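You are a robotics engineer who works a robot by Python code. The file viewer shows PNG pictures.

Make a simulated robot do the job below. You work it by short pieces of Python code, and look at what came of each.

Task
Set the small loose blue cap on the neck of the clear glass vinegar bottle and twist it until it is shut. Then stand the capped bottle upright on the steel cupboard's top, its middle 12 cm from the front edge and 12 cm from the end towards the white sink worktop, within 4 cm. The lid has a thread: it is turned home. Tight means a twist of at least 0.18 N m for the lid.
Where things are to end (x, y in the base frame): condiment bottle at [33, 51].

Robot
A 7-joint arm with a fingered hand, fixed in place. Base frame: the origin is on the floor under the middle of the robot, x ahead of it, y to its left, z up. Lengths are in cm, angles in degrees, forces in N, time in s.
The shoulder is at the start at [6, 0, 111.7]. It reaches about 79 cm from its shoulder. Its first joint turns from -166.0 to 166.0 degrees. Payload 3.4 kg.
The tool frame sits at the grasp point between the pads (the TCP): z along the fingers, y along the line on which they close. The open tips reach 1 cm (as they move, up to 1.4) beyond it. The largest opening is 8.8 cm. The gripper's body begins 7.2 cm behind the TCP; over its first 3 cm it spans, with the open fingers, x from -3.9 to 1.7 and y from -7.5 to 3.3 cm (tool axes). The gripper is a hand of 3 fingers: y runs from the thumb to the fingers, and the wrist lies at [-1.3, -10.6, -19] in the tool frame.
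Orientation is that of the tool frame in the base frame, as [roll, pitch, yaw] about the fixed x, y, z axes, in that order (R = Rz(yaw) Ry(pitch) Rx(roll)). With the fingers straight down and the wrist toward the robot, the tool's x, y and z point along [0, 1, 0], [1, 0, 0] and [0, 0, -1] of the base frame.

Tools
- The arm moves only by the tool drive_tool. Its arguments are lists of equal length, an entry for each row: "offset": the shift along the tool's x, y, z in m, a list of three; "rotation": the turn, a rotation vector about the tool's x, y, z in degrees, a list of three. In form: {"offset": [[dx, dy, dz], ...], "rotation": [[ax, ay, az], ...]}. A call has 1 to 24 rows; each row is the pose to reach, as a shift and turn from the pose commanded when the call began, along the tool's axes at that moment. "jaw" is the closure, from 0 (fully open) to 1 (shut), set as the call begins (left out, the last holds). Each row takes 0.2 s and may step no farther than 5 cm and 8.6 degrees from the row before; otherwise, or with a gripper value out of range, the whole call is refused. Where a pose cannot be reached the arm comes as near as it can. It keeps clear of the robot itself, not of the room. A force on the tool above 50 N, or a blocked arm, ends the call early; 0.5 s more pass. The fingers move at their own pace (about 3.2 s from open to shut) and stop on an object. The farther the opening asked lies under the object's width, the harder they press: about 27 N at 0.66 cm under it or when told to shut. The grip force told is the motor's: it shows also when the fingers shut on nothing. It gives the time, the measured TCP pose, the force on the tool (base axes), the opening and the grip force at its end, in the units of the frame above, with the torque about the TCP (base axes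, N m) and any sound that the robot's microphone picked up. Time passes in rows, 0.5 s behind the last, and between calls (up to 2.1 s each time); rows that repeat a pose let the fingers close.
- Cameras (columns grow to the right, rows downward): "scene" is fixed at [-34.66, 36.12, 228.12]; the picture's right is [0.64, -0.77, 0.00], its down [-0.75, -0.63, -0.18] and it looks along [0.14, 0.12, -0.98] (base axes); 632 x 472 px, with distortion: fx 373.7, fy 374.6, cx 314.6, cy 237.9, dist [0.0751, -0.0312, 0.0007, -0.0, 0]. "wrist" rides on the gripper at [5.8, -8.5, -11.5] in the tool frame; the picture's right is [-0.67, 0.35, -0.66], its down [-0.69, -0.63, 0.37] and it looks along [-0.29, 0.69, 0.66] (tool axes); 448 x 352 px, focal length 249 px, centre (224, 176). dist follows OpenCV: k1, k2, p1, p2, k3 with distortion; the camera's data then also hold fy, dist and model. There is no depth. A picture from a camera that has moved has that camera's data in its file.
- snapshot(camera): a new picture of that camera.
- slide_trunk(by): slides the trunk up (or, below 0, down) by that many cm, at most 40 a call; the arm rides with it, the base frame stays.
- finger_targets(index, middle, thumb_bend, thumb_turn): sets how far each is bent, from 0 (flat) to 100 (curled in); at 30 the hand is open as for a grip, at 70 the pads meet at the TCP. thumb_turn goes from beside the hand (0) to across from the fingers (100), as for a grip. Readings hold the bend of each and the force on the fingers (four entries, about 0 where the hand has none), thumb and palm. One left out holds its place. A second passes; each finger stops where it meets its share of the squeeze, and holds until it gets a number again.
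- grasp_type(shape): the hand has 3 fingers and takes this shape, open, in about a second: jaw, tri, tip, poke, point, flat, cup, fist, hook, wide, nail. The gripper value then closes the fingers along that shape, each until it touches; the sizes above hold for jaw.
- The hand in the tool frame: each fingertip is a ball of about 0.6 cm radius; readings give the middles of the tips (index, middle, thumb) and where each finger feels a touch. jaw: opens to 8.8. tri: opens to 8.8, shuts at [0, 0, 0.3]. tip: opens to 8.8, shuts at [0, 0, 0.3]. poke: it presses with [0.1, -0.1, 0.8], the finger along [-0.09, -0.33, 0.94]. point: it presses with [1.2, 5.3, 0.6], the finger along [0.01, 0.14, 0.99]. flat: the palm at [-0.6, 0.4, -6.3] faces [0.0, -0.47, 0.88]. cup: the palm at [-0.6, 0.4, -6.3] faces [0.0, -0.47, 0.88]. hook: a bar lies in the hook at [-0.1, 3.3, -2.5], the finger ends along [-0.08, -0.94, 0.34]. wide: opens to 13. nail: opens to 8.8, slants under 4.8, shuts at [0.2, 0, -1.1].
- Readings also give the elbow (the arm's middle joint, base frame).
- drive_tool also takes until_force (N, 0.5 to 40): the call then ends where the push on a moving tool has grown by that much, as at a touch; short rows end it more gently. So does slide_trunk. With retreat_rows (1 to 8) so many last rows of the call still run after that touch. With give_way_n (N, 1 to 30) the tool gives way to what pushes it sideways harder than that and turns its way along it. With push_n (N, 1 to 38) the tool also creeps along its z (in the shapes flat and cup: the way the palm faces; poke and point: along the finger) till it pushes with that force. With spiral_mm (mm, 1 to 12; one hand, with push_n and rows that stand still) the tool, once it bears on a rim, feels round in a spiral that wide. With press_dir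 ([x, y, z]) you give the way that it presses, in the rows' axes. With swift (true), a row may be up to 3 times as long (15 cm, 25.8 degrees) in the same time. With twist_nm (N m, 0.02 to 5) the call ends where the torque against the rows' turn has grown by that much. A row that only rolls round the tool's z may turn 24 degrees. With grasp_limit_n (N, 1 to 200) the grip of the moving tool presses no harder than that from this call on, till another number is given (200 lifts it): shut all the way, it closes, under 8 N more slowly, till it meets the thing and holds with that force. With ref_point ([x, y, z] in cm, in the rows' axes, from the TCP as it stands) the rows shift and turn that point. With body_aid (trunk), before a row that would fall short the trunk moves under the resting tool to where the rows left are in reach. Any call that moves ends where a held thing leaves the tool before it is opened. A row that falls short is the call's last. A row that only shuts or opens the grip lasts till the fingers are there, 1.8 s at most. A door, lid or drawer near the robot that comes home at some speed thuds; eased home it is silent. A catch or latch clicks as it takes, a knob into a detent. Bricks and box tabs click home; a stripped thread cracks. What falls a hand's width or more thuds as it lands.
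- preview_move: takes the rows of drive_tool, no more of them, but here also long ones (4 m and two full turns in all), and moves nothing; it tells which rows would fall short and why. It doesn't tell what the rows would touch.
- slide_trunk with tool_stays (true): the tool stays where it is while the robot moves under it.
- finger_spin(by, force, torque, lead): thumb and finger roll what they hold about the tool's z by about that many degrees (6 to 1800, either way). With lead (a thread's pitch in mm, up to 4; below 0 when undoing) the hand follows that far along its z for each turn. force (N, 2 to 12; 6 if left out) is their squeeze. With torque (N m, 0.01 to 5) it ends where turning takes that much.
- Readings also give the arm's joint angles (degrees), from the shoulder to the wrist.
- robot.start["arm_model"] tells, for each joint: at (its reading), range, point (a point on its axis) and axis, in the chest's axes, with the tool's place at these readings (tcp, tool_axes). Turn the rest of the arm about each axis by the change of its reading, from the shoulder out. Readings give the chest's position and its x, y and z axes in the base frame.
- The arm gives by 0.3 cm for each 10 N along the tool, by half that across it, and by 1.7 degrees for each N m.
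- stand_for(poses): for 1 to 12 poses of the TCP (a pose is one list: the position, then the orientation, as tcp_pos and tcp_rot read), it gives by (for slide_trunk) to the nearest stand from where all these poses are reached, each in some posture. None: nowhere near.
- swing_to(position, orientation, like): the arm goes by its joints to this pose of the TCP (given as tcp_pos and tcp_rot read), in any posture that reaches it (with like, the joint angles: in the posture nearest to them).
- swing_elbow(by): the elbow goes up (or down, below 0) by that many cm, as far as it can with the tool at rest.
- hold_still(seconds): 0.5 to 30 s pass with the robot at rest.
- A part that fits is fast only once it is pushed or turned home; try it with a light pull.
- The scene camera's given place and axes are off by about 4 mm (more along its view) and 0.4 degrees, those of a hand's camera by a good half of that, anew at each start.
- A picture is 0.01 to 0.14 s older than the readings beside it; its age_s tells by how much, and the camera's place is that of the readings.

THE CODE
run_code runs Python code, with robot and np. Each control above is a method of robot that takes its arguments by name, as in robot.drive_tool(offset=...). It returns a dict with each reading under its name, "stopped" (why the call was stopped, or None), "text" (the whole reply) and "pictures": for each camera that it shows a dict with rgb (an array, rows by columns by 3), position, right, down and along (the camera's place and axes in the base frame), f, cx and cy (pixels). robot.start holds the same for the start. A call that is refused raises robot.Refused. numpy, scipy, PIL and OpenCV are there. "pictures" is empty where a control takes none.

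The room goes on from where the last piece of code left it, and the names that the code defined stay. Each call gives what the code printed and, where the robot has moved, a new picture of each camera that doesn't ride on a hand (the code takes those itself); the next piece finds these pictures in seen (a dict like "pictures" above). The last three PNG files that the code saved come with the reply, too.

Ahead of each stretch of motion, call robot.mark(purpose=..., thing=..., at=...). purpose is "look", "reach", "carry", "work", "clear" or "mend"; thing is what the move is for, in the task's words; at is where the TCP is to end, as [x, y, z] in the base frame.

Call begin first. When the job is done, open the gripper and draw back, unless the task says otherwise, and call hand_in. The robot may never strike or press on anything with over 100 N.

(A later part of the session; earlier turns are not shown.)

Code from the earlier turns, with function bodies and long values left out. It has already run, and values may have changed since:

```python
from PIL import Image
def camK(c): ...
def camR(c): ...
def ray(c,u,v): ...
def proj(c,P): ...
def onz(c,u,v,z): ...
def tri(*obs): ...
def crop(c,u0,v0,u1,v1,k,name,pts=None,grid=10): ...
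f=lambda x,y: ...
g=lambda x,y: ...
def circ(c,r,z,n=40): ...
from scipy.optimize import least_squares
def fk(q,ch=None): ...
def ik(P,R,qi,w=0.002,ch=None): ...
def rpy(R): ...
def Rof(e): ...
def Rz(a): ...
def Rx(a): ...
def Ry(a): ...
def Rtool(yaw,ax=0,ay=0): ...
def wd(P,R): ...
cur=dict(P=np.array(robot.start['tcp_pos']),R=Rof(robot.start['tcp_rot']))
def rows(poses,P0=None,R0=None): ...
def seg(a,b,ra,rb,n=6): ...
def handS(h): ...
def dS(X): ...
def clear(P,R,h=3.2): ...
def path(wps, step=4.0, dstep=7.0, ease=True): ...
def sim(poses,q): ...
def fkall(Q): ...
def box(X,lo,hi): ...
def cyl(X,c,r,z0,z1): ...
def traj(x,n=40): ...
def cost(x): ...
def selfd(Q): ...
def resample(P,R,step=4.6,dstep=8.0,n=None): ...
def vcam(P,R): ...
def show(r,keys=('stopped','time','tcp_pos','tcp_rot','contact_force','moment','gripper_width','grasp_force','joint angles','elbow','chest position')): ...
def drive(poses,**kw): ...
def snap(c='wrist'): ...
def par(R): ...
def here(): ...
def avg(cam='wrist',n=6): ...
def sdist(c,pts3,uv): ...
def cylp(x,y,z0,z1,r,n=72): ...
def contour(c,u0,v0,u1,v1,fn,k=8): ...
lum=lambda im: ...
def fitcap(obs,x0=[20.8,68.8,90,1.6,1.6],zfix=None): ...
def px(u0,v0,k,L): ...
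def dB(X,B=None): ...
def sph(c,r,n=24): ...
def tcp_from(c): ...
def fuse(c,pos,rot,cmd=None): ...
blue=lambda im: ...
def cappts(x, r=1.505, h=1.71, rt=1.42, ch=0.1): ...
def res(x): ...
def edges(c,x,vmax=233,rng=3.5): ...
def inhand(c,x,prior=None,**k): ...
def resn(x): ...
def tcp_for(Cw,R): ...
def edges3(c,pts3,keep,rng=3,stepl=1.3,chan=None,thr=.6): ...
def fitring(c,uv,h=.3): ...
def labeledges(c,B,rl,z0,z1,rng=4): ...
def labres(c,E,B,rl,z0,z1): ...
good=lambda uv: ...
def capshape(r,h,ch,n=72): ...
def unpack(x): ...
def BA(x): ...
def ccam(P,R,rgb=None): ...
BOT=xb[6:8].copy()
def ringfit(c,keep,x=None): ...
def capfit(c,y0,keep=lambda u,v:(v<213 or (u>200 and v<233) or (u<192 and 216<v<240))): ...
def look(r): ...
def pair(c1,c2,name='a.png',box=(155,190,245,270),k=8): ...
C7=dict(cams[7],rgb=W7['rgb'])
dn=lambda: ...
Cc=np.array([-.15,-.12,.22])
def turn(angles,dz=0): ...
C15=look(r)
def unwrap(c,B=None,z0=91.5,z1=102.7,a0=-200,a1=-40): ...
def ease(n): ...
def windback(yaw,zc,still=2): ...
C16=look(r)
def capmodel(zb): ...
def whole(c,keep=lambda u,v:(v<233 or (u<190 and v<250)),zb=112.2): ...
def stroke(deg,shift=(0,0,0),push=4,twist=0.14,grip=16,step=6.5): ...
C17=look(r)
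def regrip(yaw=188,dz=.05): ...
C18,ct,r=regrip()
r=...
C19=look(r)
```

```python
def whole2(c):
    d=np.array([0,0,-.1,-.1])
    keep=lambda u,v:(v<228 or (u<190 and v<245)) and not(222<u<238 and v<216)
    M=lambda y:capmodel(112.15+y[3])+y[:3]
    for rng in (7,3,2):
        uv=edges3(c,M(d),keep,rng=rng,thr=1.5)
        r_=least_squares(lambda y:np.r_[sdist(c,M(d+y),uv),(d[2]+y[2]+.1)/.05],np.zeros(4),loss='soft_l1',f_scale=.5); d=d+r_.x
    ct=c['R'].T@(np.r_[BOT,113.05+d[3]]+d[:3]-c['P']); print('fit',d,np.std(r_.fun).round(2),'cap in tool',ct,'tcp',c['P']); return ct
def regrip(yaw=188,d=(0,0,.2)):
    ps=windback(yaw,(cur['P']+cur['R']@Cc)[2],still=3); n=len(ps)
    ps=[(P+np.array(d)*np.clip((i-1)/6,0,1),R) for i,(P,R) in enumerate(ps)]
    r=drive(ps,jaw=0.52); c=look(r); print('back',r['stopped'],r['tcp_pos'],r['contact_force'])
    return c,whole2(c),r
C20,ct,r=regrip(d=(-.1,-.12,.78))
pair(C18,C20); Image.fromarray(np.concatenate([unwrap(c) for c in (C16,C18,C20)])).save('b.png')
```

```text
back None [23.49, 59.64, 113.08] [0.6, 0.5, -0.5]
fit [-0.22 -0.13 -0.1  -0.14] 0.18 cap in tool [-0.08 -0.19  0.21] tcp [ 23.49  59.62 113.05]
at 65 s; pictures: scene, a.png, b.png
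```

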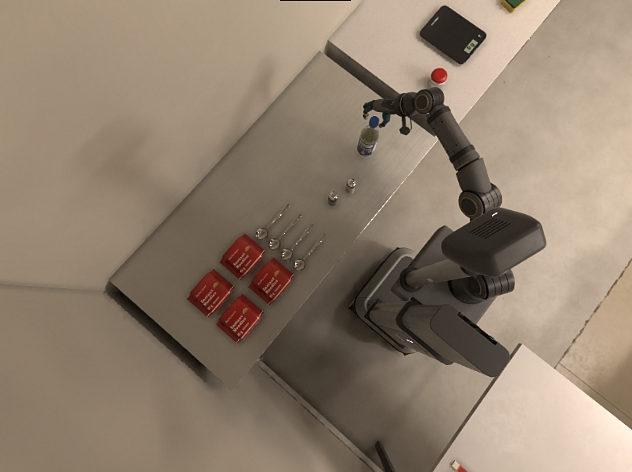

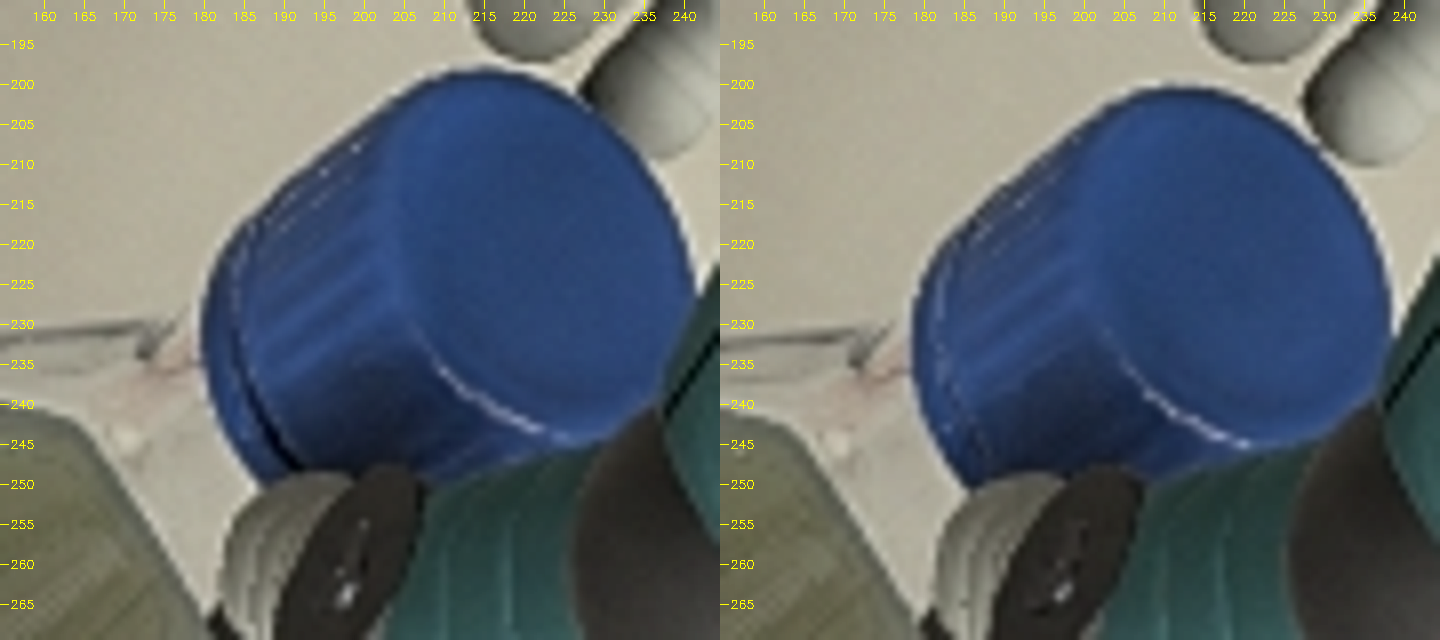

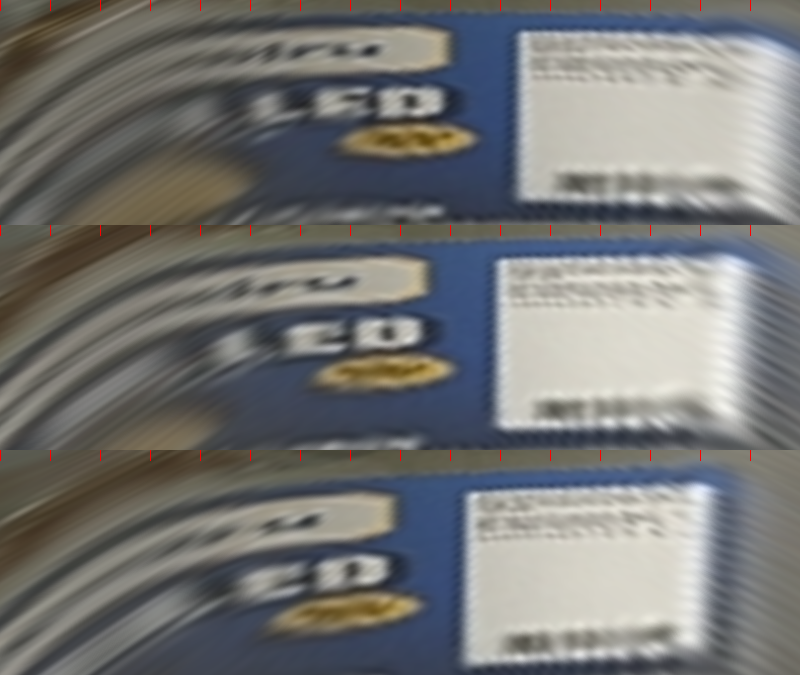

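```python
P0,R0=cur['P'].copy(),cur['R']; yl=R0[:,1]*[1,1,0]; xl=R0[:,0]*[1,1,0]
r=drive([(P0+xl*.06+[0,0,.15],R0)]*2,jaw=1.0,grasp_limit_n=200)
print('grip',r['time'],r['gripper_width'],r['grasp_force'],r['finger forces'],r.get('mean force'),r.get('touch'),r['fingertips'])
if r['grasp_force']>12 and r['gripper_width']>1.9:
    P0=cur['P'].copy(); ps=[(P0+yl*.25*min(i/3,1),R0) for i in range(1,9)]
    r=drive(ps,push_n=13,press_dir=dn()); cur['R']=R0; cur['P'][:2]=ps[-1][0][:2]; print(r['text'])
C21=look(r); whole2(C21); pair(C20,C21,box=(150,150,290,290),k=5)
```

```text
grip 65.6 2.79 0.0 [0.3, 0.7, 0.0, 0.1, 0.2, 0.0] None [[0.36, 1.21, 0.2], [-0.86, 1.14, 0.33], None] [[0.54, 1.57, 0.26], [-1.04, 1.5, 0.39], [0.04, -2.67, 0.32]]
fit [-0.21 -0.15 -0.1  -0.11] 0.2 cap in tool [-0.23 -0.15  0.45] tcp [ 23.39  59.52 113.34]
at 66 s; pictures: scene, a.png
```

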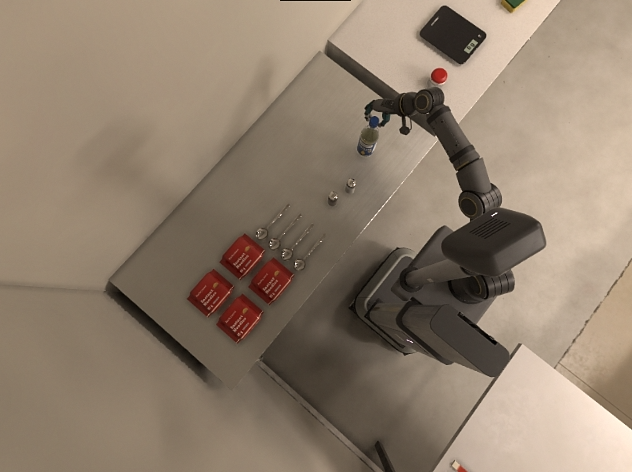

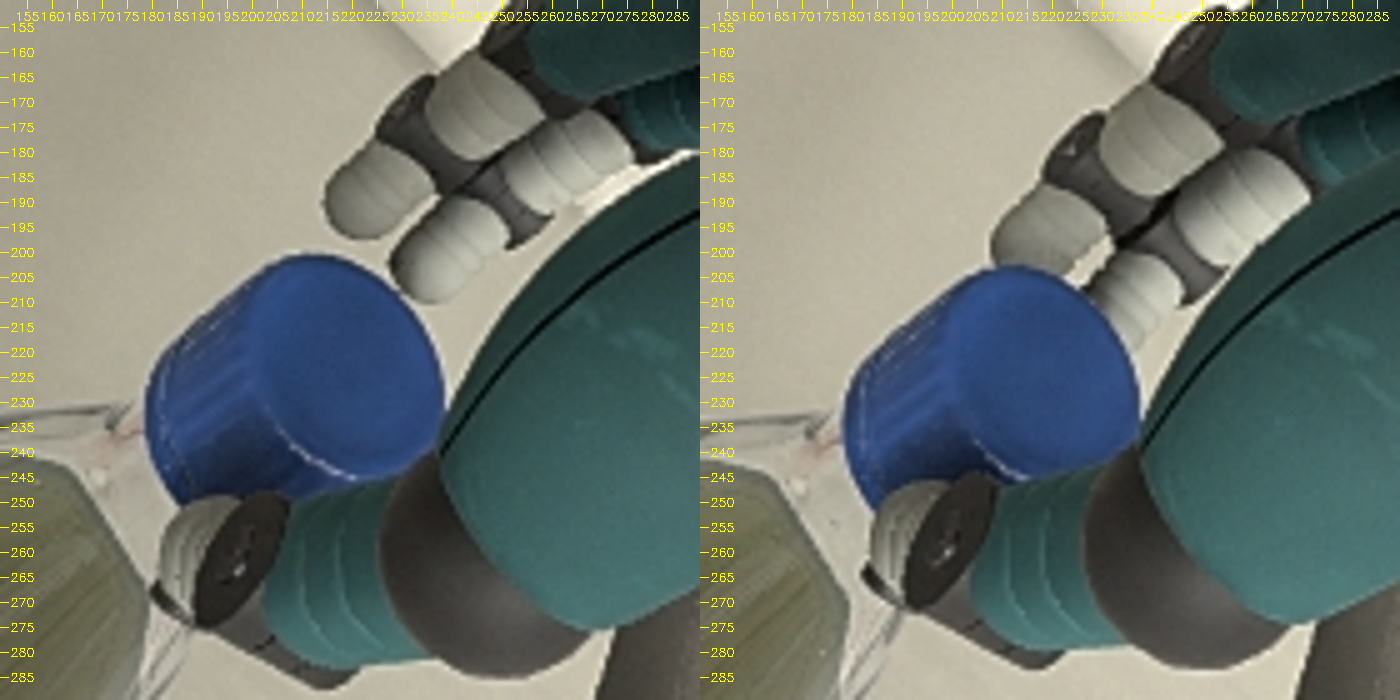

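```python
r=robot.hold_still(seconds=0.5); last=r; print(r['text'])
C22=look(r); whole2(C22); pair(C21,C22,box=(150,150,290,290),k=5)
```

```text
time: 66.1
tcp_pos: [23.41, 59.54, 113.35]
tcp_rot: [174.0, -8.1, -171.2]
contact_force: [0.2, -0.9, 0.2]
mean force: [-0.34, 1.0, 0.16]
moment: [-0.02, -0.01, -0.02]
gripper_width: 2.41
grasp_force: 18.9
shape: jaw
bend: [63.0, 63.0, 55.0, 100.0]
finger forces: [7.4, 5.5, 0.0, 0.0, 12.8, 0.0]
fingertips: [[0.61, 1.39, 0.33], [-0.85, 1.35, 0.37], [-0.01, -2.39, 0.1]]
touch: [[0.43, 1.12, 0.15], [-0.81, 1.11, 0.25], [0.01, -1.91, 0.33]]
joint angles: [-57.1, 50.6, 19.1, 37.7, 15.0, 60.2, -34.2]
elbow: [17.22, 19.2, 125.59]
trunk travel left (down, up): [-59.0, 0.0]
chest position: [-0.06, 0.11, 111.74]
chest axes: [[1.0, 0.0, 0.0004], [0.0, 1.0, -0.0016], [-0.0004, 0.0016, 1.0]]
fit [-0.2  -0.17 -0.1  -0.11] 0.2 cap in tool [-0.22 -0.16  0.42] tcp [ 23.4   59.52 113.3 ]
at 66 s; pictures: scene, a.png
```

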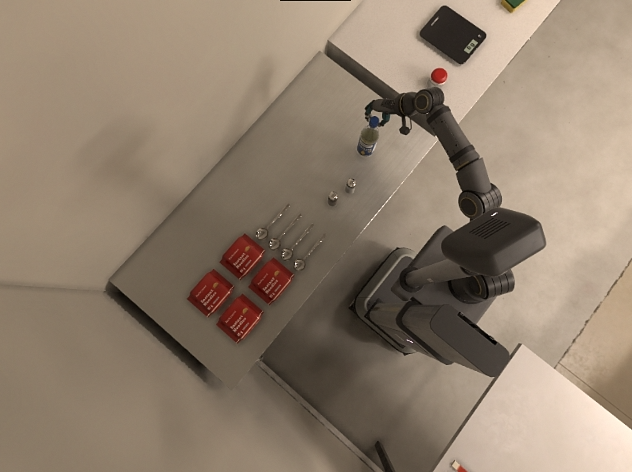

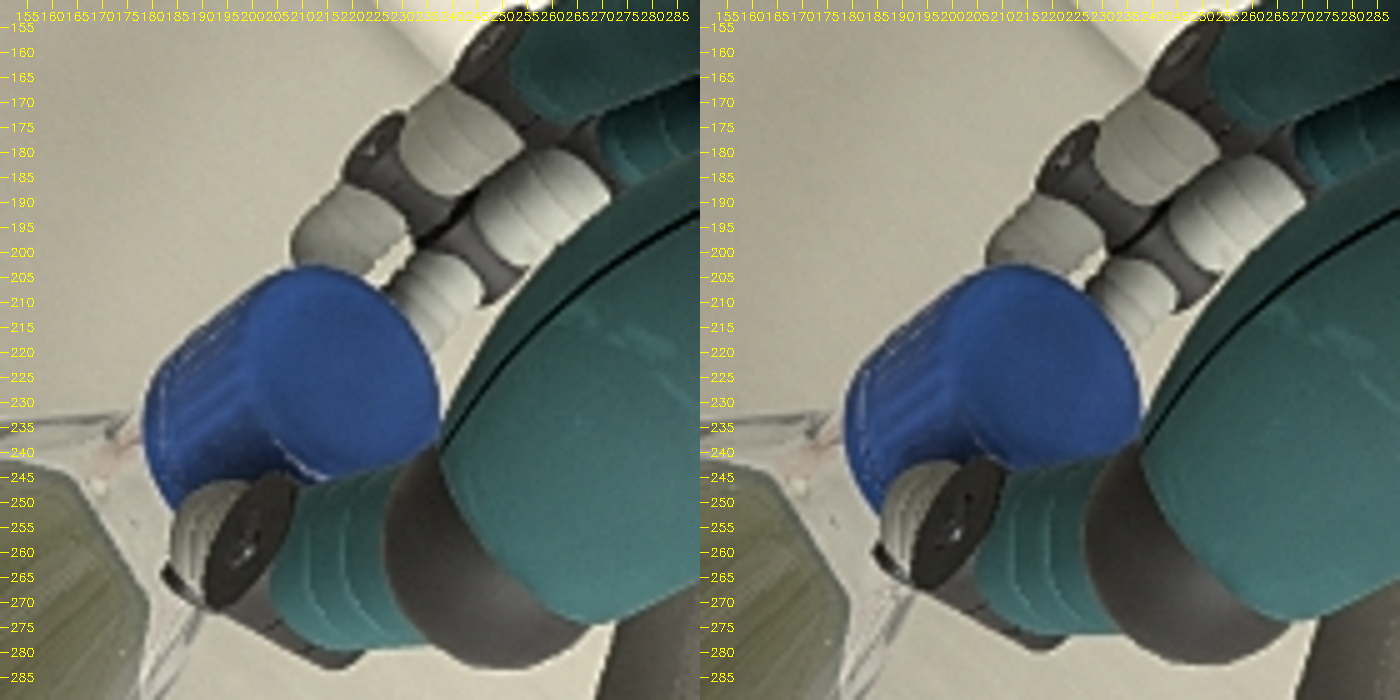

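```python
P0=cur['P'].copy(); ps=[(P0+yl*.15*min(i/3,1),R0) for i in range(1,8)]
r=drive(ps,push_n=13,press_dir=dn()); cur['R']=R0; cur['P'][:2]=ps[-1][0][:2]; print(r['text'])
C23=look(r); whole2(C23); pair(C22,C23,box=(150,150,290,290),k=5)
```

```text
time: 67.6
tcp_pos: [23.52, 59.71, 113.0]
tcp_rot: [173.7, -7.8, -171.3]
contact_force: [1.3, -1.5, 13.1]
mean force: [0.92, -0.58, 12.82]
moment: [-0.1, 0.0, -0.02]
gripper_width: 1.79
grasp_force: 27.2
shape: jaw
bend: [63.0, 64.0, 55.0, 99.0]
finger forces: [17.4, 12.9, 0.0, 0.0, 28.9, 0.1]
fingertips: [[0.36, 1.37, 0.37], [-0.85, 1.37, 0.31], [0.29, -2.21, 0.18]]
touch: [[0.39, 1.05, 0.21], [-0.82, 0.98, 0.27], [0.25, -1.87, 0.38]]
joint angles: [-57.0, 50.5, 19.3, 38.6, 15.1, 58.9, -34.6]
elbow: [17.22, 19.2, 125.59]
joints allow a turn about the tool's z of: [70.0, -10.0]
trunk travel left (down, up): [-59.0, 0.0]
chest position: [-0.07, 0.03, 111.63]
chest axes: [[1.0, -0.0001, 0.0007], [0.0001, 1.0, -0.0003], [-0.0007, 0.0003, 1.0]]
fit [-0.19 -0.08 -0.1  -0.17] 0.22 cap in tool [-0.07 -0.23  0.15] tcp [ 23.51  59.73 112.97]
at 68 s; pictures: scene, a.png
```

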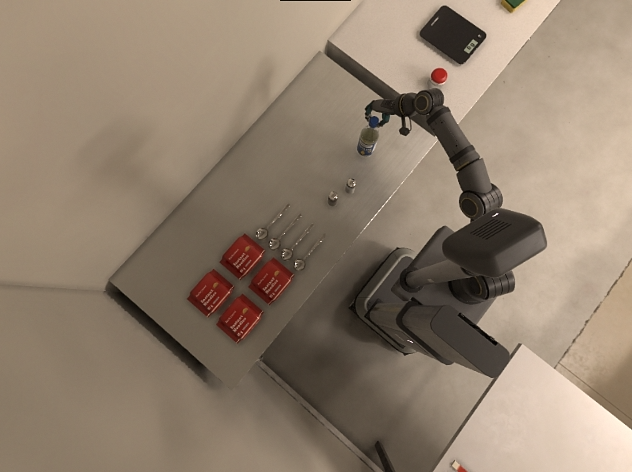

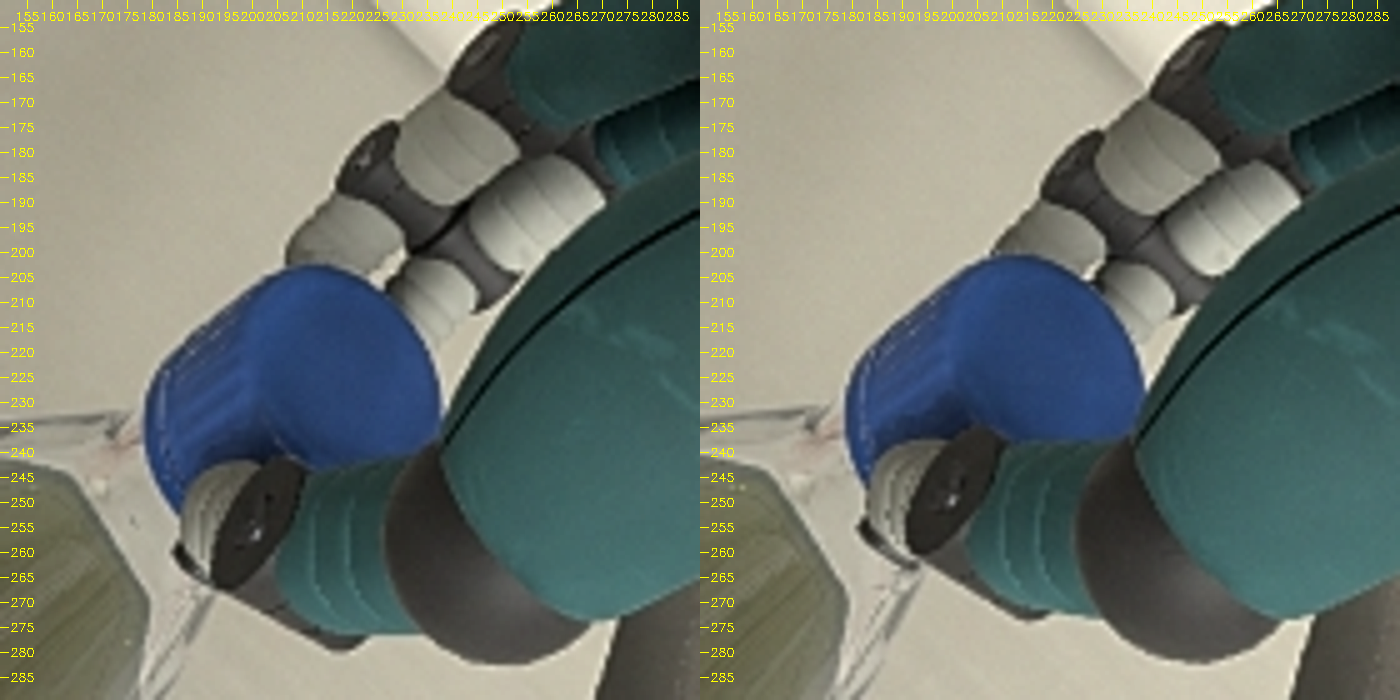

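```python
Cc=np.array([-.12,-.38,.25])
ps=turn(-82*ease(21)); print(max(wd(*p_) for p_ in ps))
r=drive(ps,push_n=13,press_dir=dn(),twist_nm=0.27); print(r['text'])
if r['stopped'] is None: cur['R']=ps[-1][1]; cur['P'][:2]=ps[-1][0][:2]
C24=look(r); whole2(C24); pair(C23,C24,box=(150,150,290,290),k=5)
B1=BOT+[-.2,-.13]
Image.fromarray(np.concatenate([unwrap(c,B,a0=-250,a1=-50) for c,B in ((C7,BOT),(C19,B1),(C23,B1),(C24,B1))])).save('b.png')
```

```text
56.09475937740552
time: 72.9
tcp_pos: [23.67, 59.59, 112.87]
tcp_rot: [173.6, -8.3, 107.0]
contact_force: [0.3, 2.2, 14.6]
moment: [-0.06, 0.07, -0.04]
gripper_width: 1.84
grasp_force: 26.3
shape: jaw
bend: [64.0, 64.0, 55.0, 99.0]
finger forces: [19.7, 14.7, 0.0, 0.1, 27.8, 0.1]
fingertips: [[0.32, 1.31, 0.25], [-0.85, 1.37, 0.31], [0.38, -2.2, 0.21]]
touch: [[0.22, 1.07, 0.11], [-0.74, 1.1, 0.4], [0.19, -1.9, 0.21]]
joint angles: [-93.8, 50.0, -28.7, 41.8, -14.0, 64.5, 69.0]
elbow: [6.09, 21.73, 126.1]
joints allow a turn about the tool's z of: [10.0, -110.0]
trunk travel left (down, up): [-59.0, 0.0]
chest position: [-0.2, 0.15, 111.7]
chest axes: [[1.0, 0.0, 0.0013], [0.0, 1.0, -0.0007], [-0.0013, 0.0007, 1.0]]
fit [-0.29 -0.24 -0.1  -0.15] 0.46 cap in tool [-0.19 -0.29  0.  ] tcp [ 23.71  59.62 112.86]
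at 73 s; pictures: scene, a.png, b.png
```

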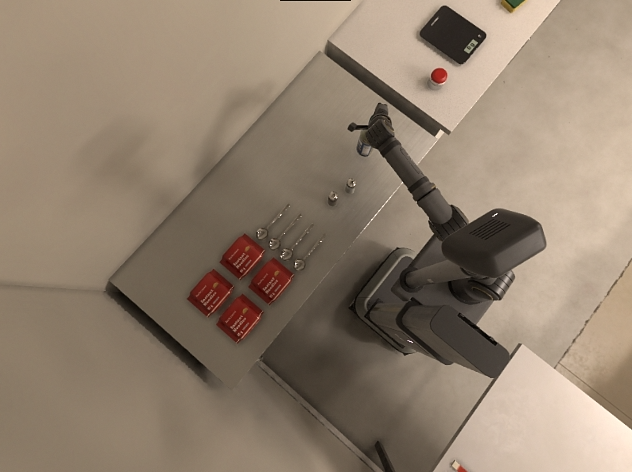

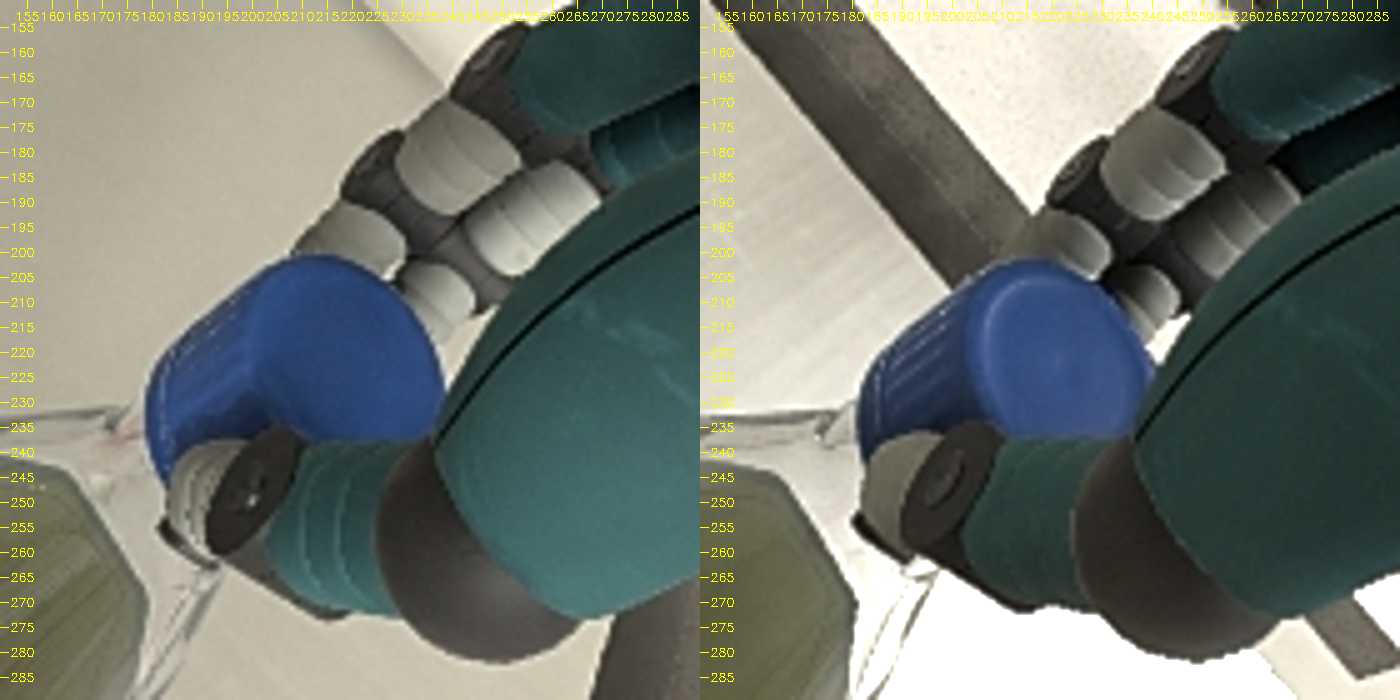

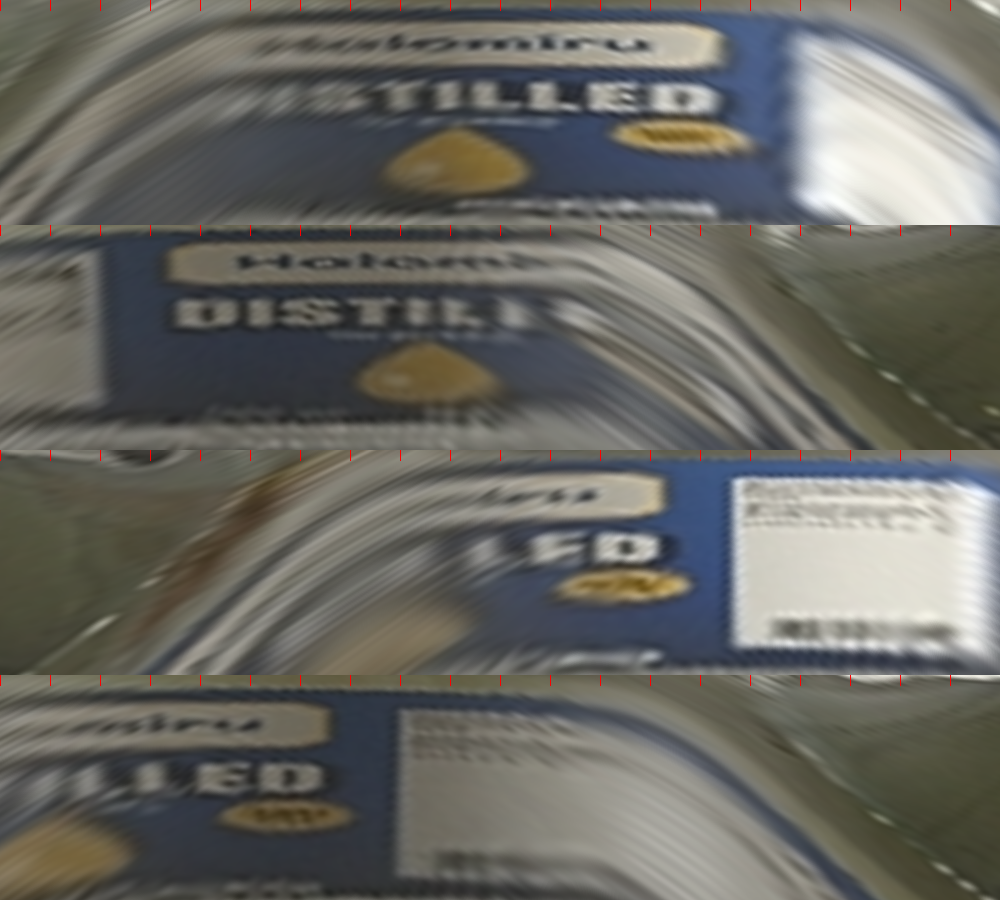

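```python
AXL,AYL=-5,4
C0=cur['P']+cur['R']@Cc
print([(y,float(round(wd(C0-Rtool(y,AXL,AYL)@Cc+[0,0,.4],Rtool(y,AXL,AYL)),1))) for y in range(108,196,6)])
ps=windback(180,C0[2],still=4)
ps=[(P+[0,0,.55*min((i+1)/2,1)+.45*np.clip((i-3)/6,0,1)],R) for i,(P,R) in enumerate(ps)]
robot.mark(purpose='work',thing='small blue cap',at=ps[-1][0].round(1).tolist())
r=drive(ps,jaw=0.52); show(r)
C25=look(r); ct=whole2(C25); pair(C20,C25,box=(150,150,290,290),k=5)
B2=(C25['P']+C25['R']@ct)[:2]; print(B2)
Image.fromarray(np.concatenate([unwrap(c,B,a0=-250,a1=-50) for c,B in ((C23,B1),(C24,B2),(C25,B2))])).save('b.png')
```

```text
[(108, 57.3), (114, 56.4), (120, 55.6), (126, 54.9), (132, 54.3), (138, 53.9), (144, 53.6), (150, 53.5), (156, 53.6), (162, 53.8), (168, 54.1), (174, 54.6), (180, 55.2), (186, 55.9), (192, 56.8)]
{'stopped': None, 'time': 76.5, 'tcp_pos': [23.19, 59.88, 112.92], 'tcp_rot': [174.9, -4.2, -179.6], 'contact_force': [-0.3, 0.1, 0.2], 'moment': [-0.04, 0.0, 0.01], 'gripper_width': 4.25, 'grasp_force': 0.0, 'joint angles': [-60.2, 43.8, 14.6, 48.2, 10.4, 50.9, -25.3], 'elbow': [15.17, 18.34, 128.21], 'chest position': [0.03, 0.15, 111.59]}
fit [-0.49 -0.04 -0.1  -0.19] 0.18 cap in tool [-0.02 -0.27  0.22] tcp [ 23.28  59.81 113.  ]
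[23.29 59.56]
at 77 s; pictures: scene, a.png, b.png
```

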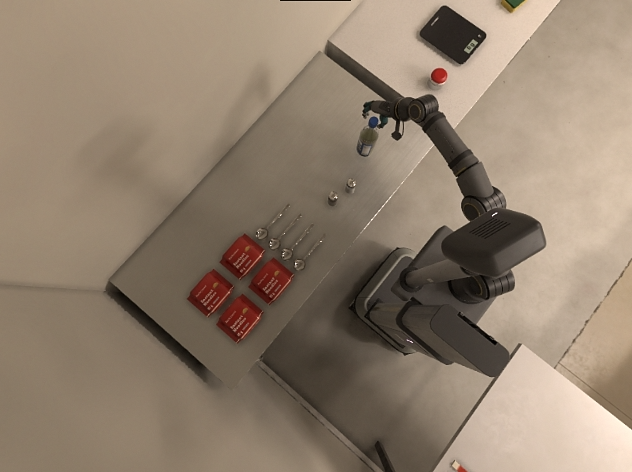

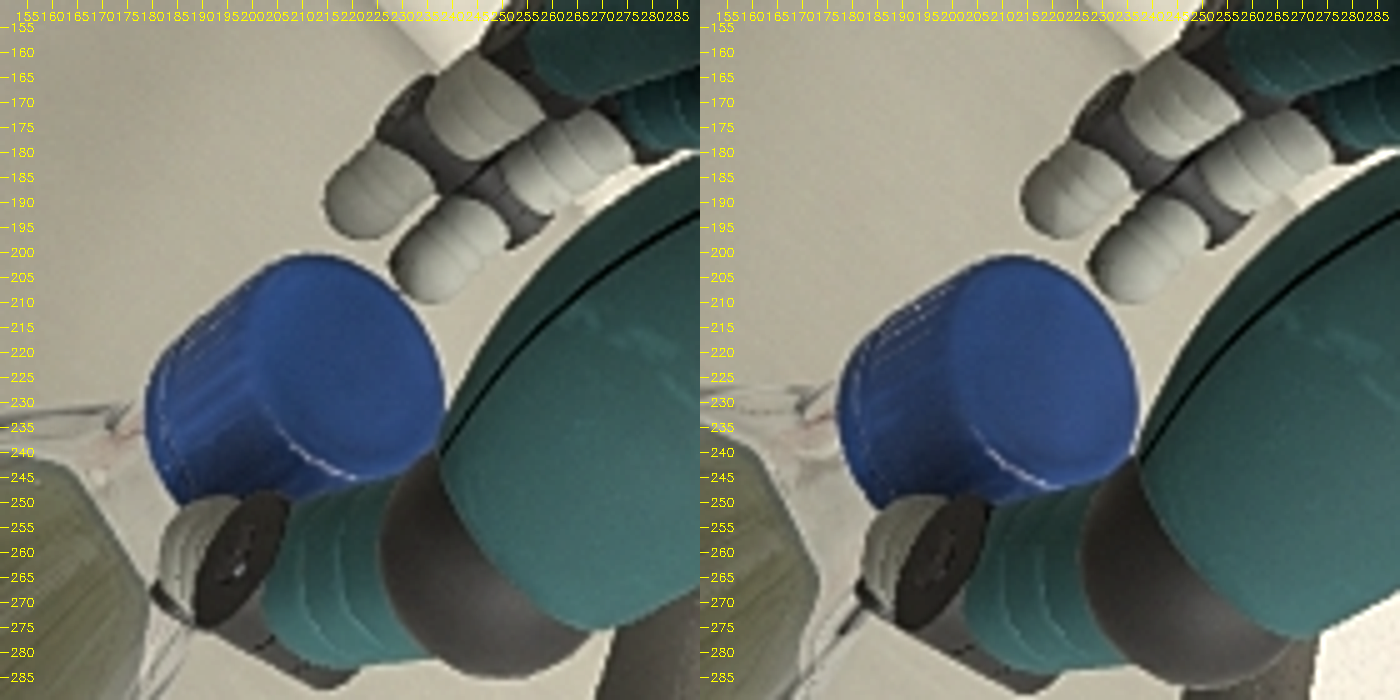

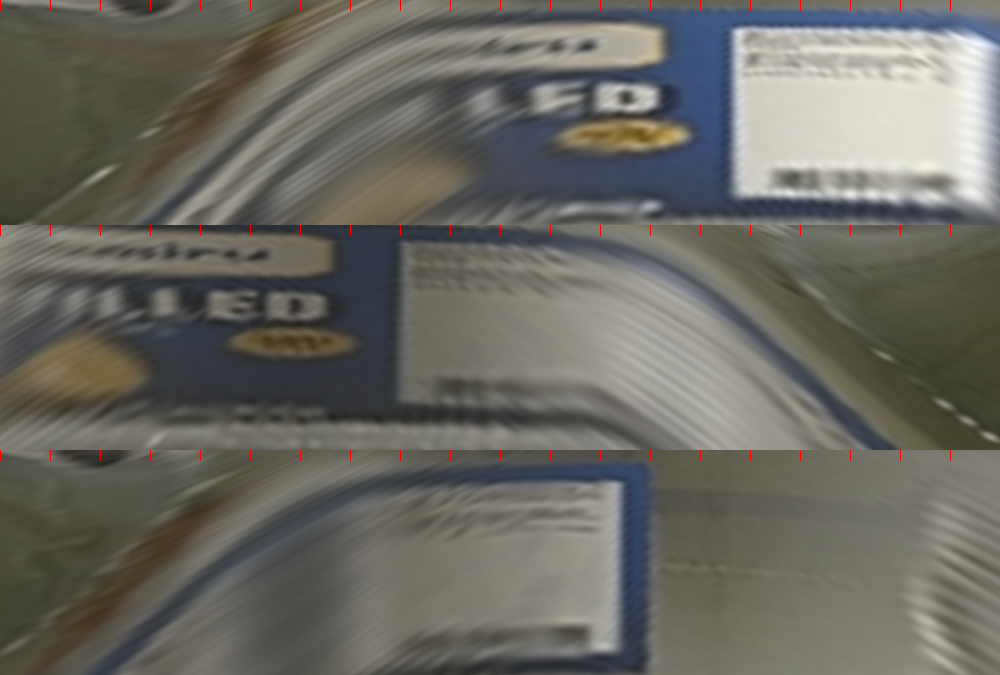

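```python
P0,R0=cur['P'].copy(),cur['R']; yl=R0[:,1]*[1,1,0]; xl=R0[:,0]*[1,1,0]
r=drive([(P0+xl*.08-yl*.07+[0,0,.3],R0)]*8,jaw=1.0)
print('grip',r['time'],r['tcp_pos'],r['gripper_width'],r['grasp_force'],r['finger forces'],r.get('mean force'),r.get('touch'),r['fingertips'])
if r['grasp_force']>20 and r['gripper_width']>1.6:
    P0=cur['P'].copy(); ps=[(P0,R0)]*5
    r=drive(ps,push_n=26,press_dir=dn()); cur['R']=R0; cur['P'][:2]=P0[:2]; print(r['text'])
C26=look(r); whole2(C26); pair(C25,C26,box=(150,150,290,290),k=5)
```

```text
grip 78.4 [23.27, 59.76, 113.34] 2.22 18.9 [10.1, 5.5, 0.0, 0.1, 14.8, 0.1] [-0.18, 0.4, 0.13] [[0.42, 0.92, 0.26], [-0.81, 0.99, 0.36], [-0.01, -1.99, 0.34]] [[0.51, 1.35, 0.33], [-1.02, 1.24, 0.28], [-0.07, -2.48, 0.14]]
fit [-0.32 -0.07 -0.1  -0.16] 0.24 cap in tool [-0.25 -0.27  0.53] tcp [ 23.24  59.75 113.36]
at 78 s; pictures: scene, a.png
```

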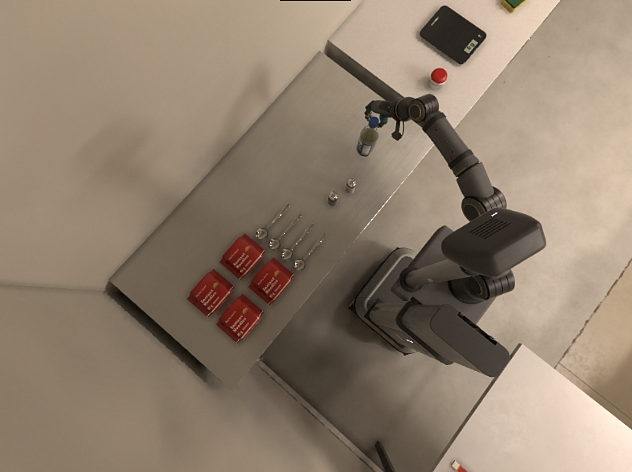

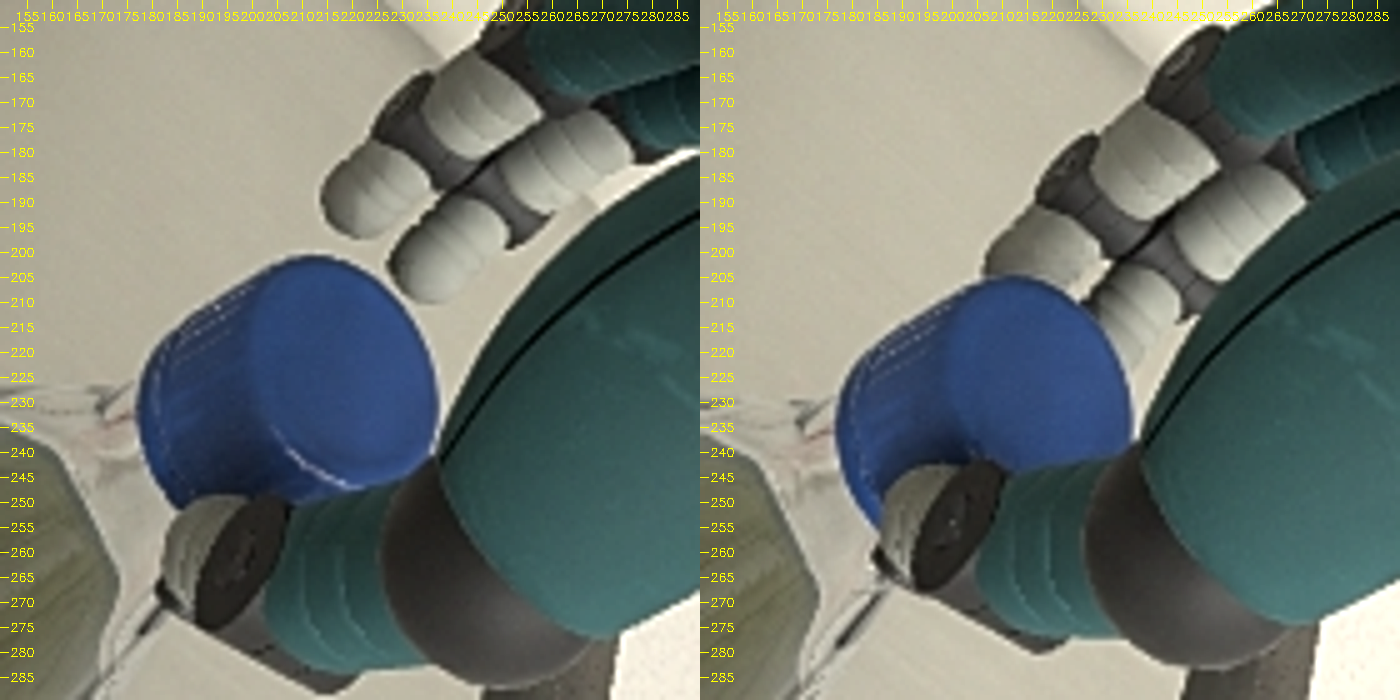

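```python
P0=cur['P'].copy(); ps=[(P0,R0)]*6
r=drive(ps,push_n=26,press_dir=dn()); cur['R']=R0; cur['P'][:2]=P0[:2]; print(r['text'])
C27=look(r); whole2(C27); pair(C26,C27,box=(150,150,290,290),k=5)
```

```text
time: 80.0
tcp_pos: [23.04, 59.59, 112.92]
tcp_rot: [174.3, -3.7, -179.6]
contact_force: [-2.6, 0.8, 23.0]
mean force: [-0.35, 0.6, 15.32]
moment: [-0.17, -0.06, 0.03]
gripper_width: 1.92
grasp_force: 27.2
shape: jaw
bend: [64.0, 61.0, 60.0, 100.0]
finger forces: [19.7, 15.8, 0.0, 0.1, 27.4, 0.1]
fingertips: [[0.77, 1.38, 0.35], [-0.93, 1.58, 0.32], [-0.2, -2.1, 0.05]]
touch: [[0.54, 1.0, 0.27], [-0.85, 1.3, 0.3], [-0.19, -1.69, 0.16]]
joint angles: [-59.9, 42.9, 15.0, 50.5, 10.6, 49.1, -25.7]
elbow: [15.41, 17.74, 128.32]
joints allow a turn about the tool's z of: [70.0, -20.0]
trunk travel left (down, up): [-59.0, 0.0]
chest position: [-0.18, -0.01, 111.68]
chest axes: [[1.0, 0.0001, 0.0018], [-0.0001, 1.0, 0.0007], [-0.0018, -0.0007, 1.0]]
fit [-0.35 -0.02 -0.1  -0.2 ] 0.34 cap in tool [-0.36 -0.01  0.15] tcp [ 23.08  59.57 112.93]
at 80 s; pictures: scene, a.png
```

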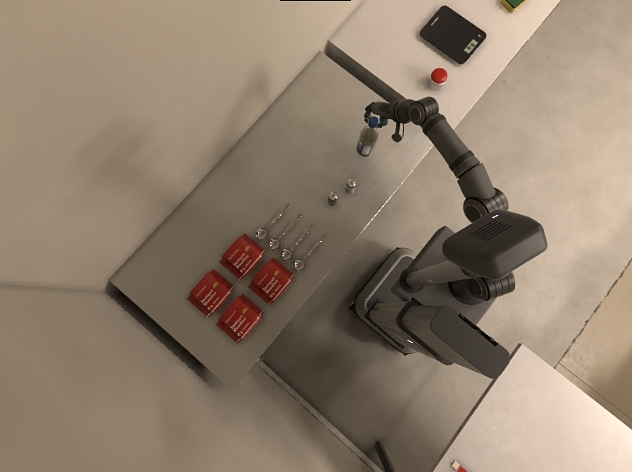

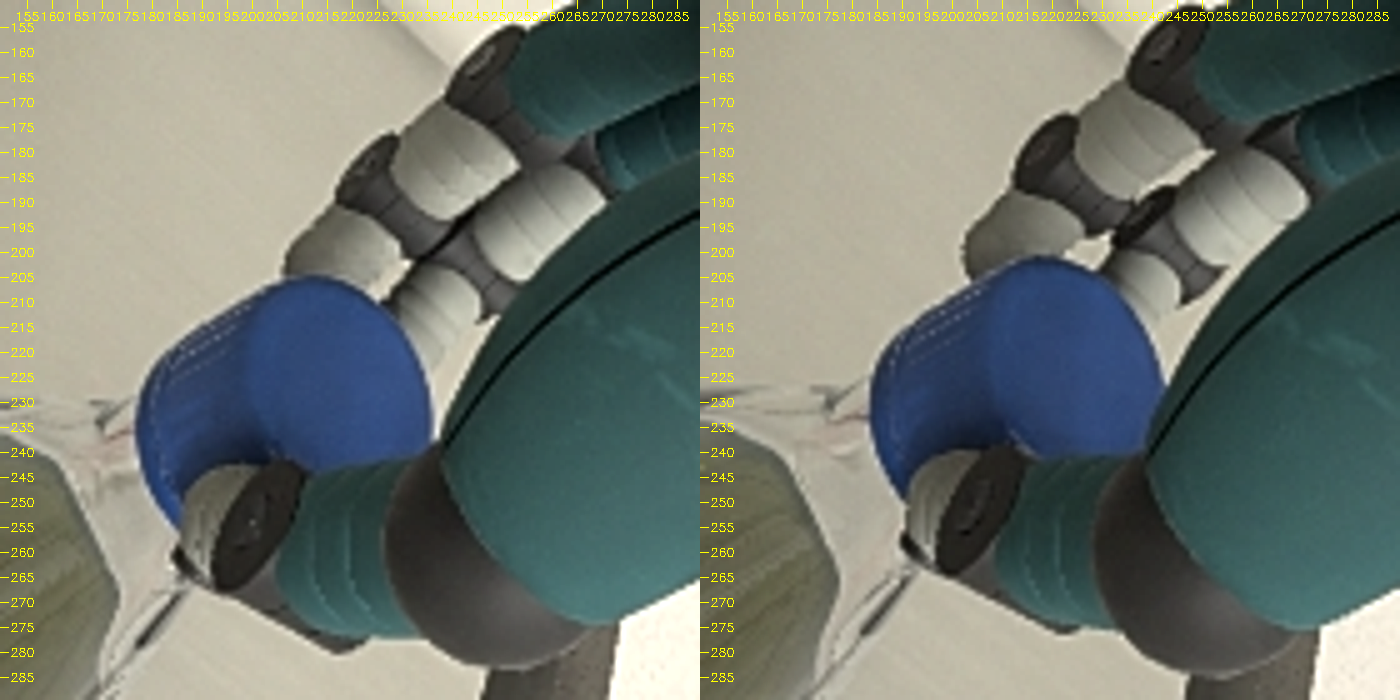

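```python
Cc=np.array([-.25,-.2,.2])
def tight(deg,n,shift=(0,0,0),push=26,twist=.26,pre=0):
    ps=[(cur['P'],cur['R'])]*pre+turn(-deg*np.arange(1,n+1)/n); ps=[(P+np.array(shift),R) for P,R in ps]
    r=drive(ps,push_n=push,press_dir=dn(),twist_nm=twist)
    if r['stopped'] is None: cur['R']=ps[-1][1]; cur['P'][:2]=ps[-1][0][:2]
    return r
r=tight(16,8,shift=(-.12,.03,0),pre=1); print(r['text'])
C28=look(r); whole2(C28); pair(C27,C28,box=(150,150,290,290),k=5)
Image.fromarray(np.concatenate([unwrap(c,B2,a0=-220,a1=-40) for c in (C25,C27,C28)])).save('b.png')
```

```text
time: 82.5
tcp_pos: [23.05, 59.81, 112.63]
tcp_rot: [173.8, -3.7, 164.5]
contact_force: [-3.1, 1.1, 22.9]
moment: [-0.03, -0.09, 0.07]
gripper_width: 1.81
grasp_force: 27.0
shape: jaw
bend: [70.0, 60.0, 60.0, 100.0]
finger forces: [12.3, 13.0, 0.1, 0.0, 22.0, 0.0]
fingertips: [[0.75, 0.85, 0.16], [-0.91, 1.62, 0.44], [-0.35, -1.96, 0.11]]
touch: [[0.47, 0.71, 0.19], [-0.88, 1.4, 0.41], [-0.44, -1.62, 0.09]]
joint angles: [-68.5, 37.6, 4.4, 58.8, 3.9, 40.8, -4.0]
elbow: [13.0, 17.4, 130.21]
joints allow a turn about the tool's z of: [50.0, -40.0]
trunk travel left (down, up): [-59.0, 0.0]
chest position: [-0.2, 0.03, 111.67]
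chest axes: [[1.0, 0.0001, 0.0019], [-0.0001, 1.0, 0.0003], [-0.0019, -0.0003, 1.0]]
fit [ 0.1  -0.11 -0.1  -0.13] 0.68 cap in tool [-0.85 -0.01 -0.3 ] tcp [ 23.04  59.76 112.58]
at 83 s; pictures: scene, a.png, b.png
```

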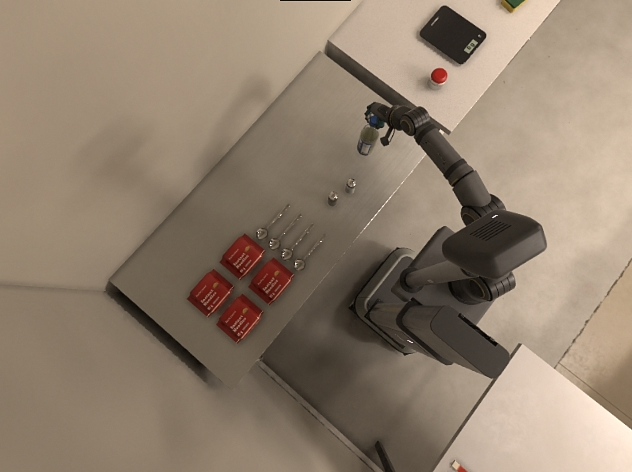

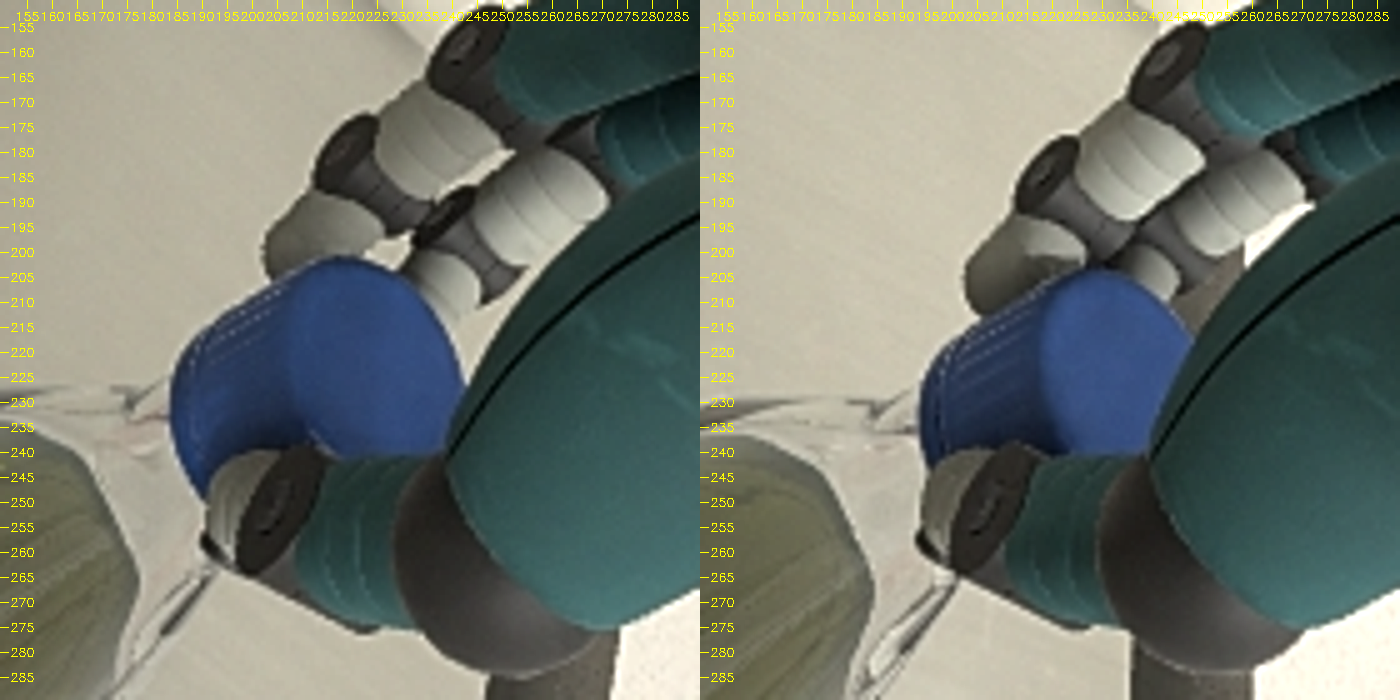

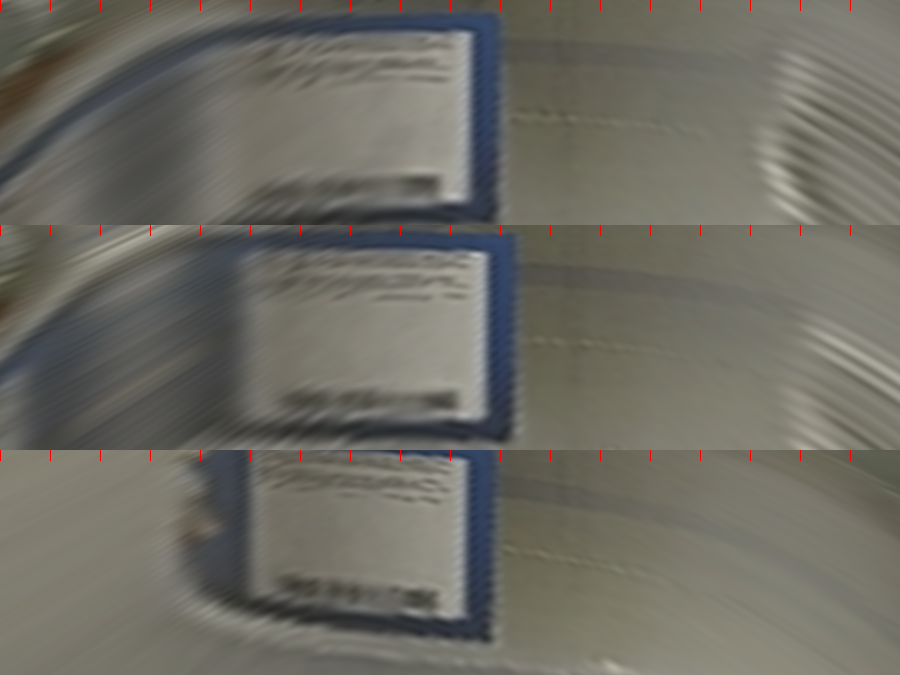

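```python
robot.mark(purpose='mend',thing='small blue cap',at=[23.2,59.8,113.2])
P0,R0=cur['P'].copy(),cur['R']
r=drive([(P0+[0,0,.7],R0),(P0+[.05,0,1.1],R0),(P0+[.15,0,1.2],R0),(P0+[.2,0,1.4],R0),(P0+[.2,0,1.5],R0)],jaw=0.45); show(r)
C29=look(r); ct=whole2(C29); pair(C28,C29,box=(150,150,290,290),k=5)
B3=(C29['P']+C29['R']@ct)[:2]; print(B3)
Image.fromarray(np.concatenate([unwrap(c,B,a0=-220,a1=-40) for c,B in ((C25,B2),(C29,B3))])).save('b.png')
```

```text
{'stopped': None, 'time': 84.2, 'tcp_pos': [23.4, 59.69, 112.63], 'tcp_rot': [174.8, -3.8, 164.2], 'contact_force': [-0.1, 0.6, -0.9], 'moment': [0.01, 0.01, 0.02], 'gripper_width': 4.87, 'grasp_force': 0.1, 'joint angles': [-68.2, 37.9, 4.4, 57.7, 3.8, 42.5, -4.0], 'elbow': [12.7, 17.64, 130.05], 'chest position': [-0.05, 0.12, 111.73]}
fit [ 0.03  0.06 -0.1  -0.22] 0.31 cap in tool [-0.43  0.04 -0.12] tcp [ 23.38  59.75 112.64]
[23.81 59.66]
at 84 s; pictures: scene, a.png, b.png
```

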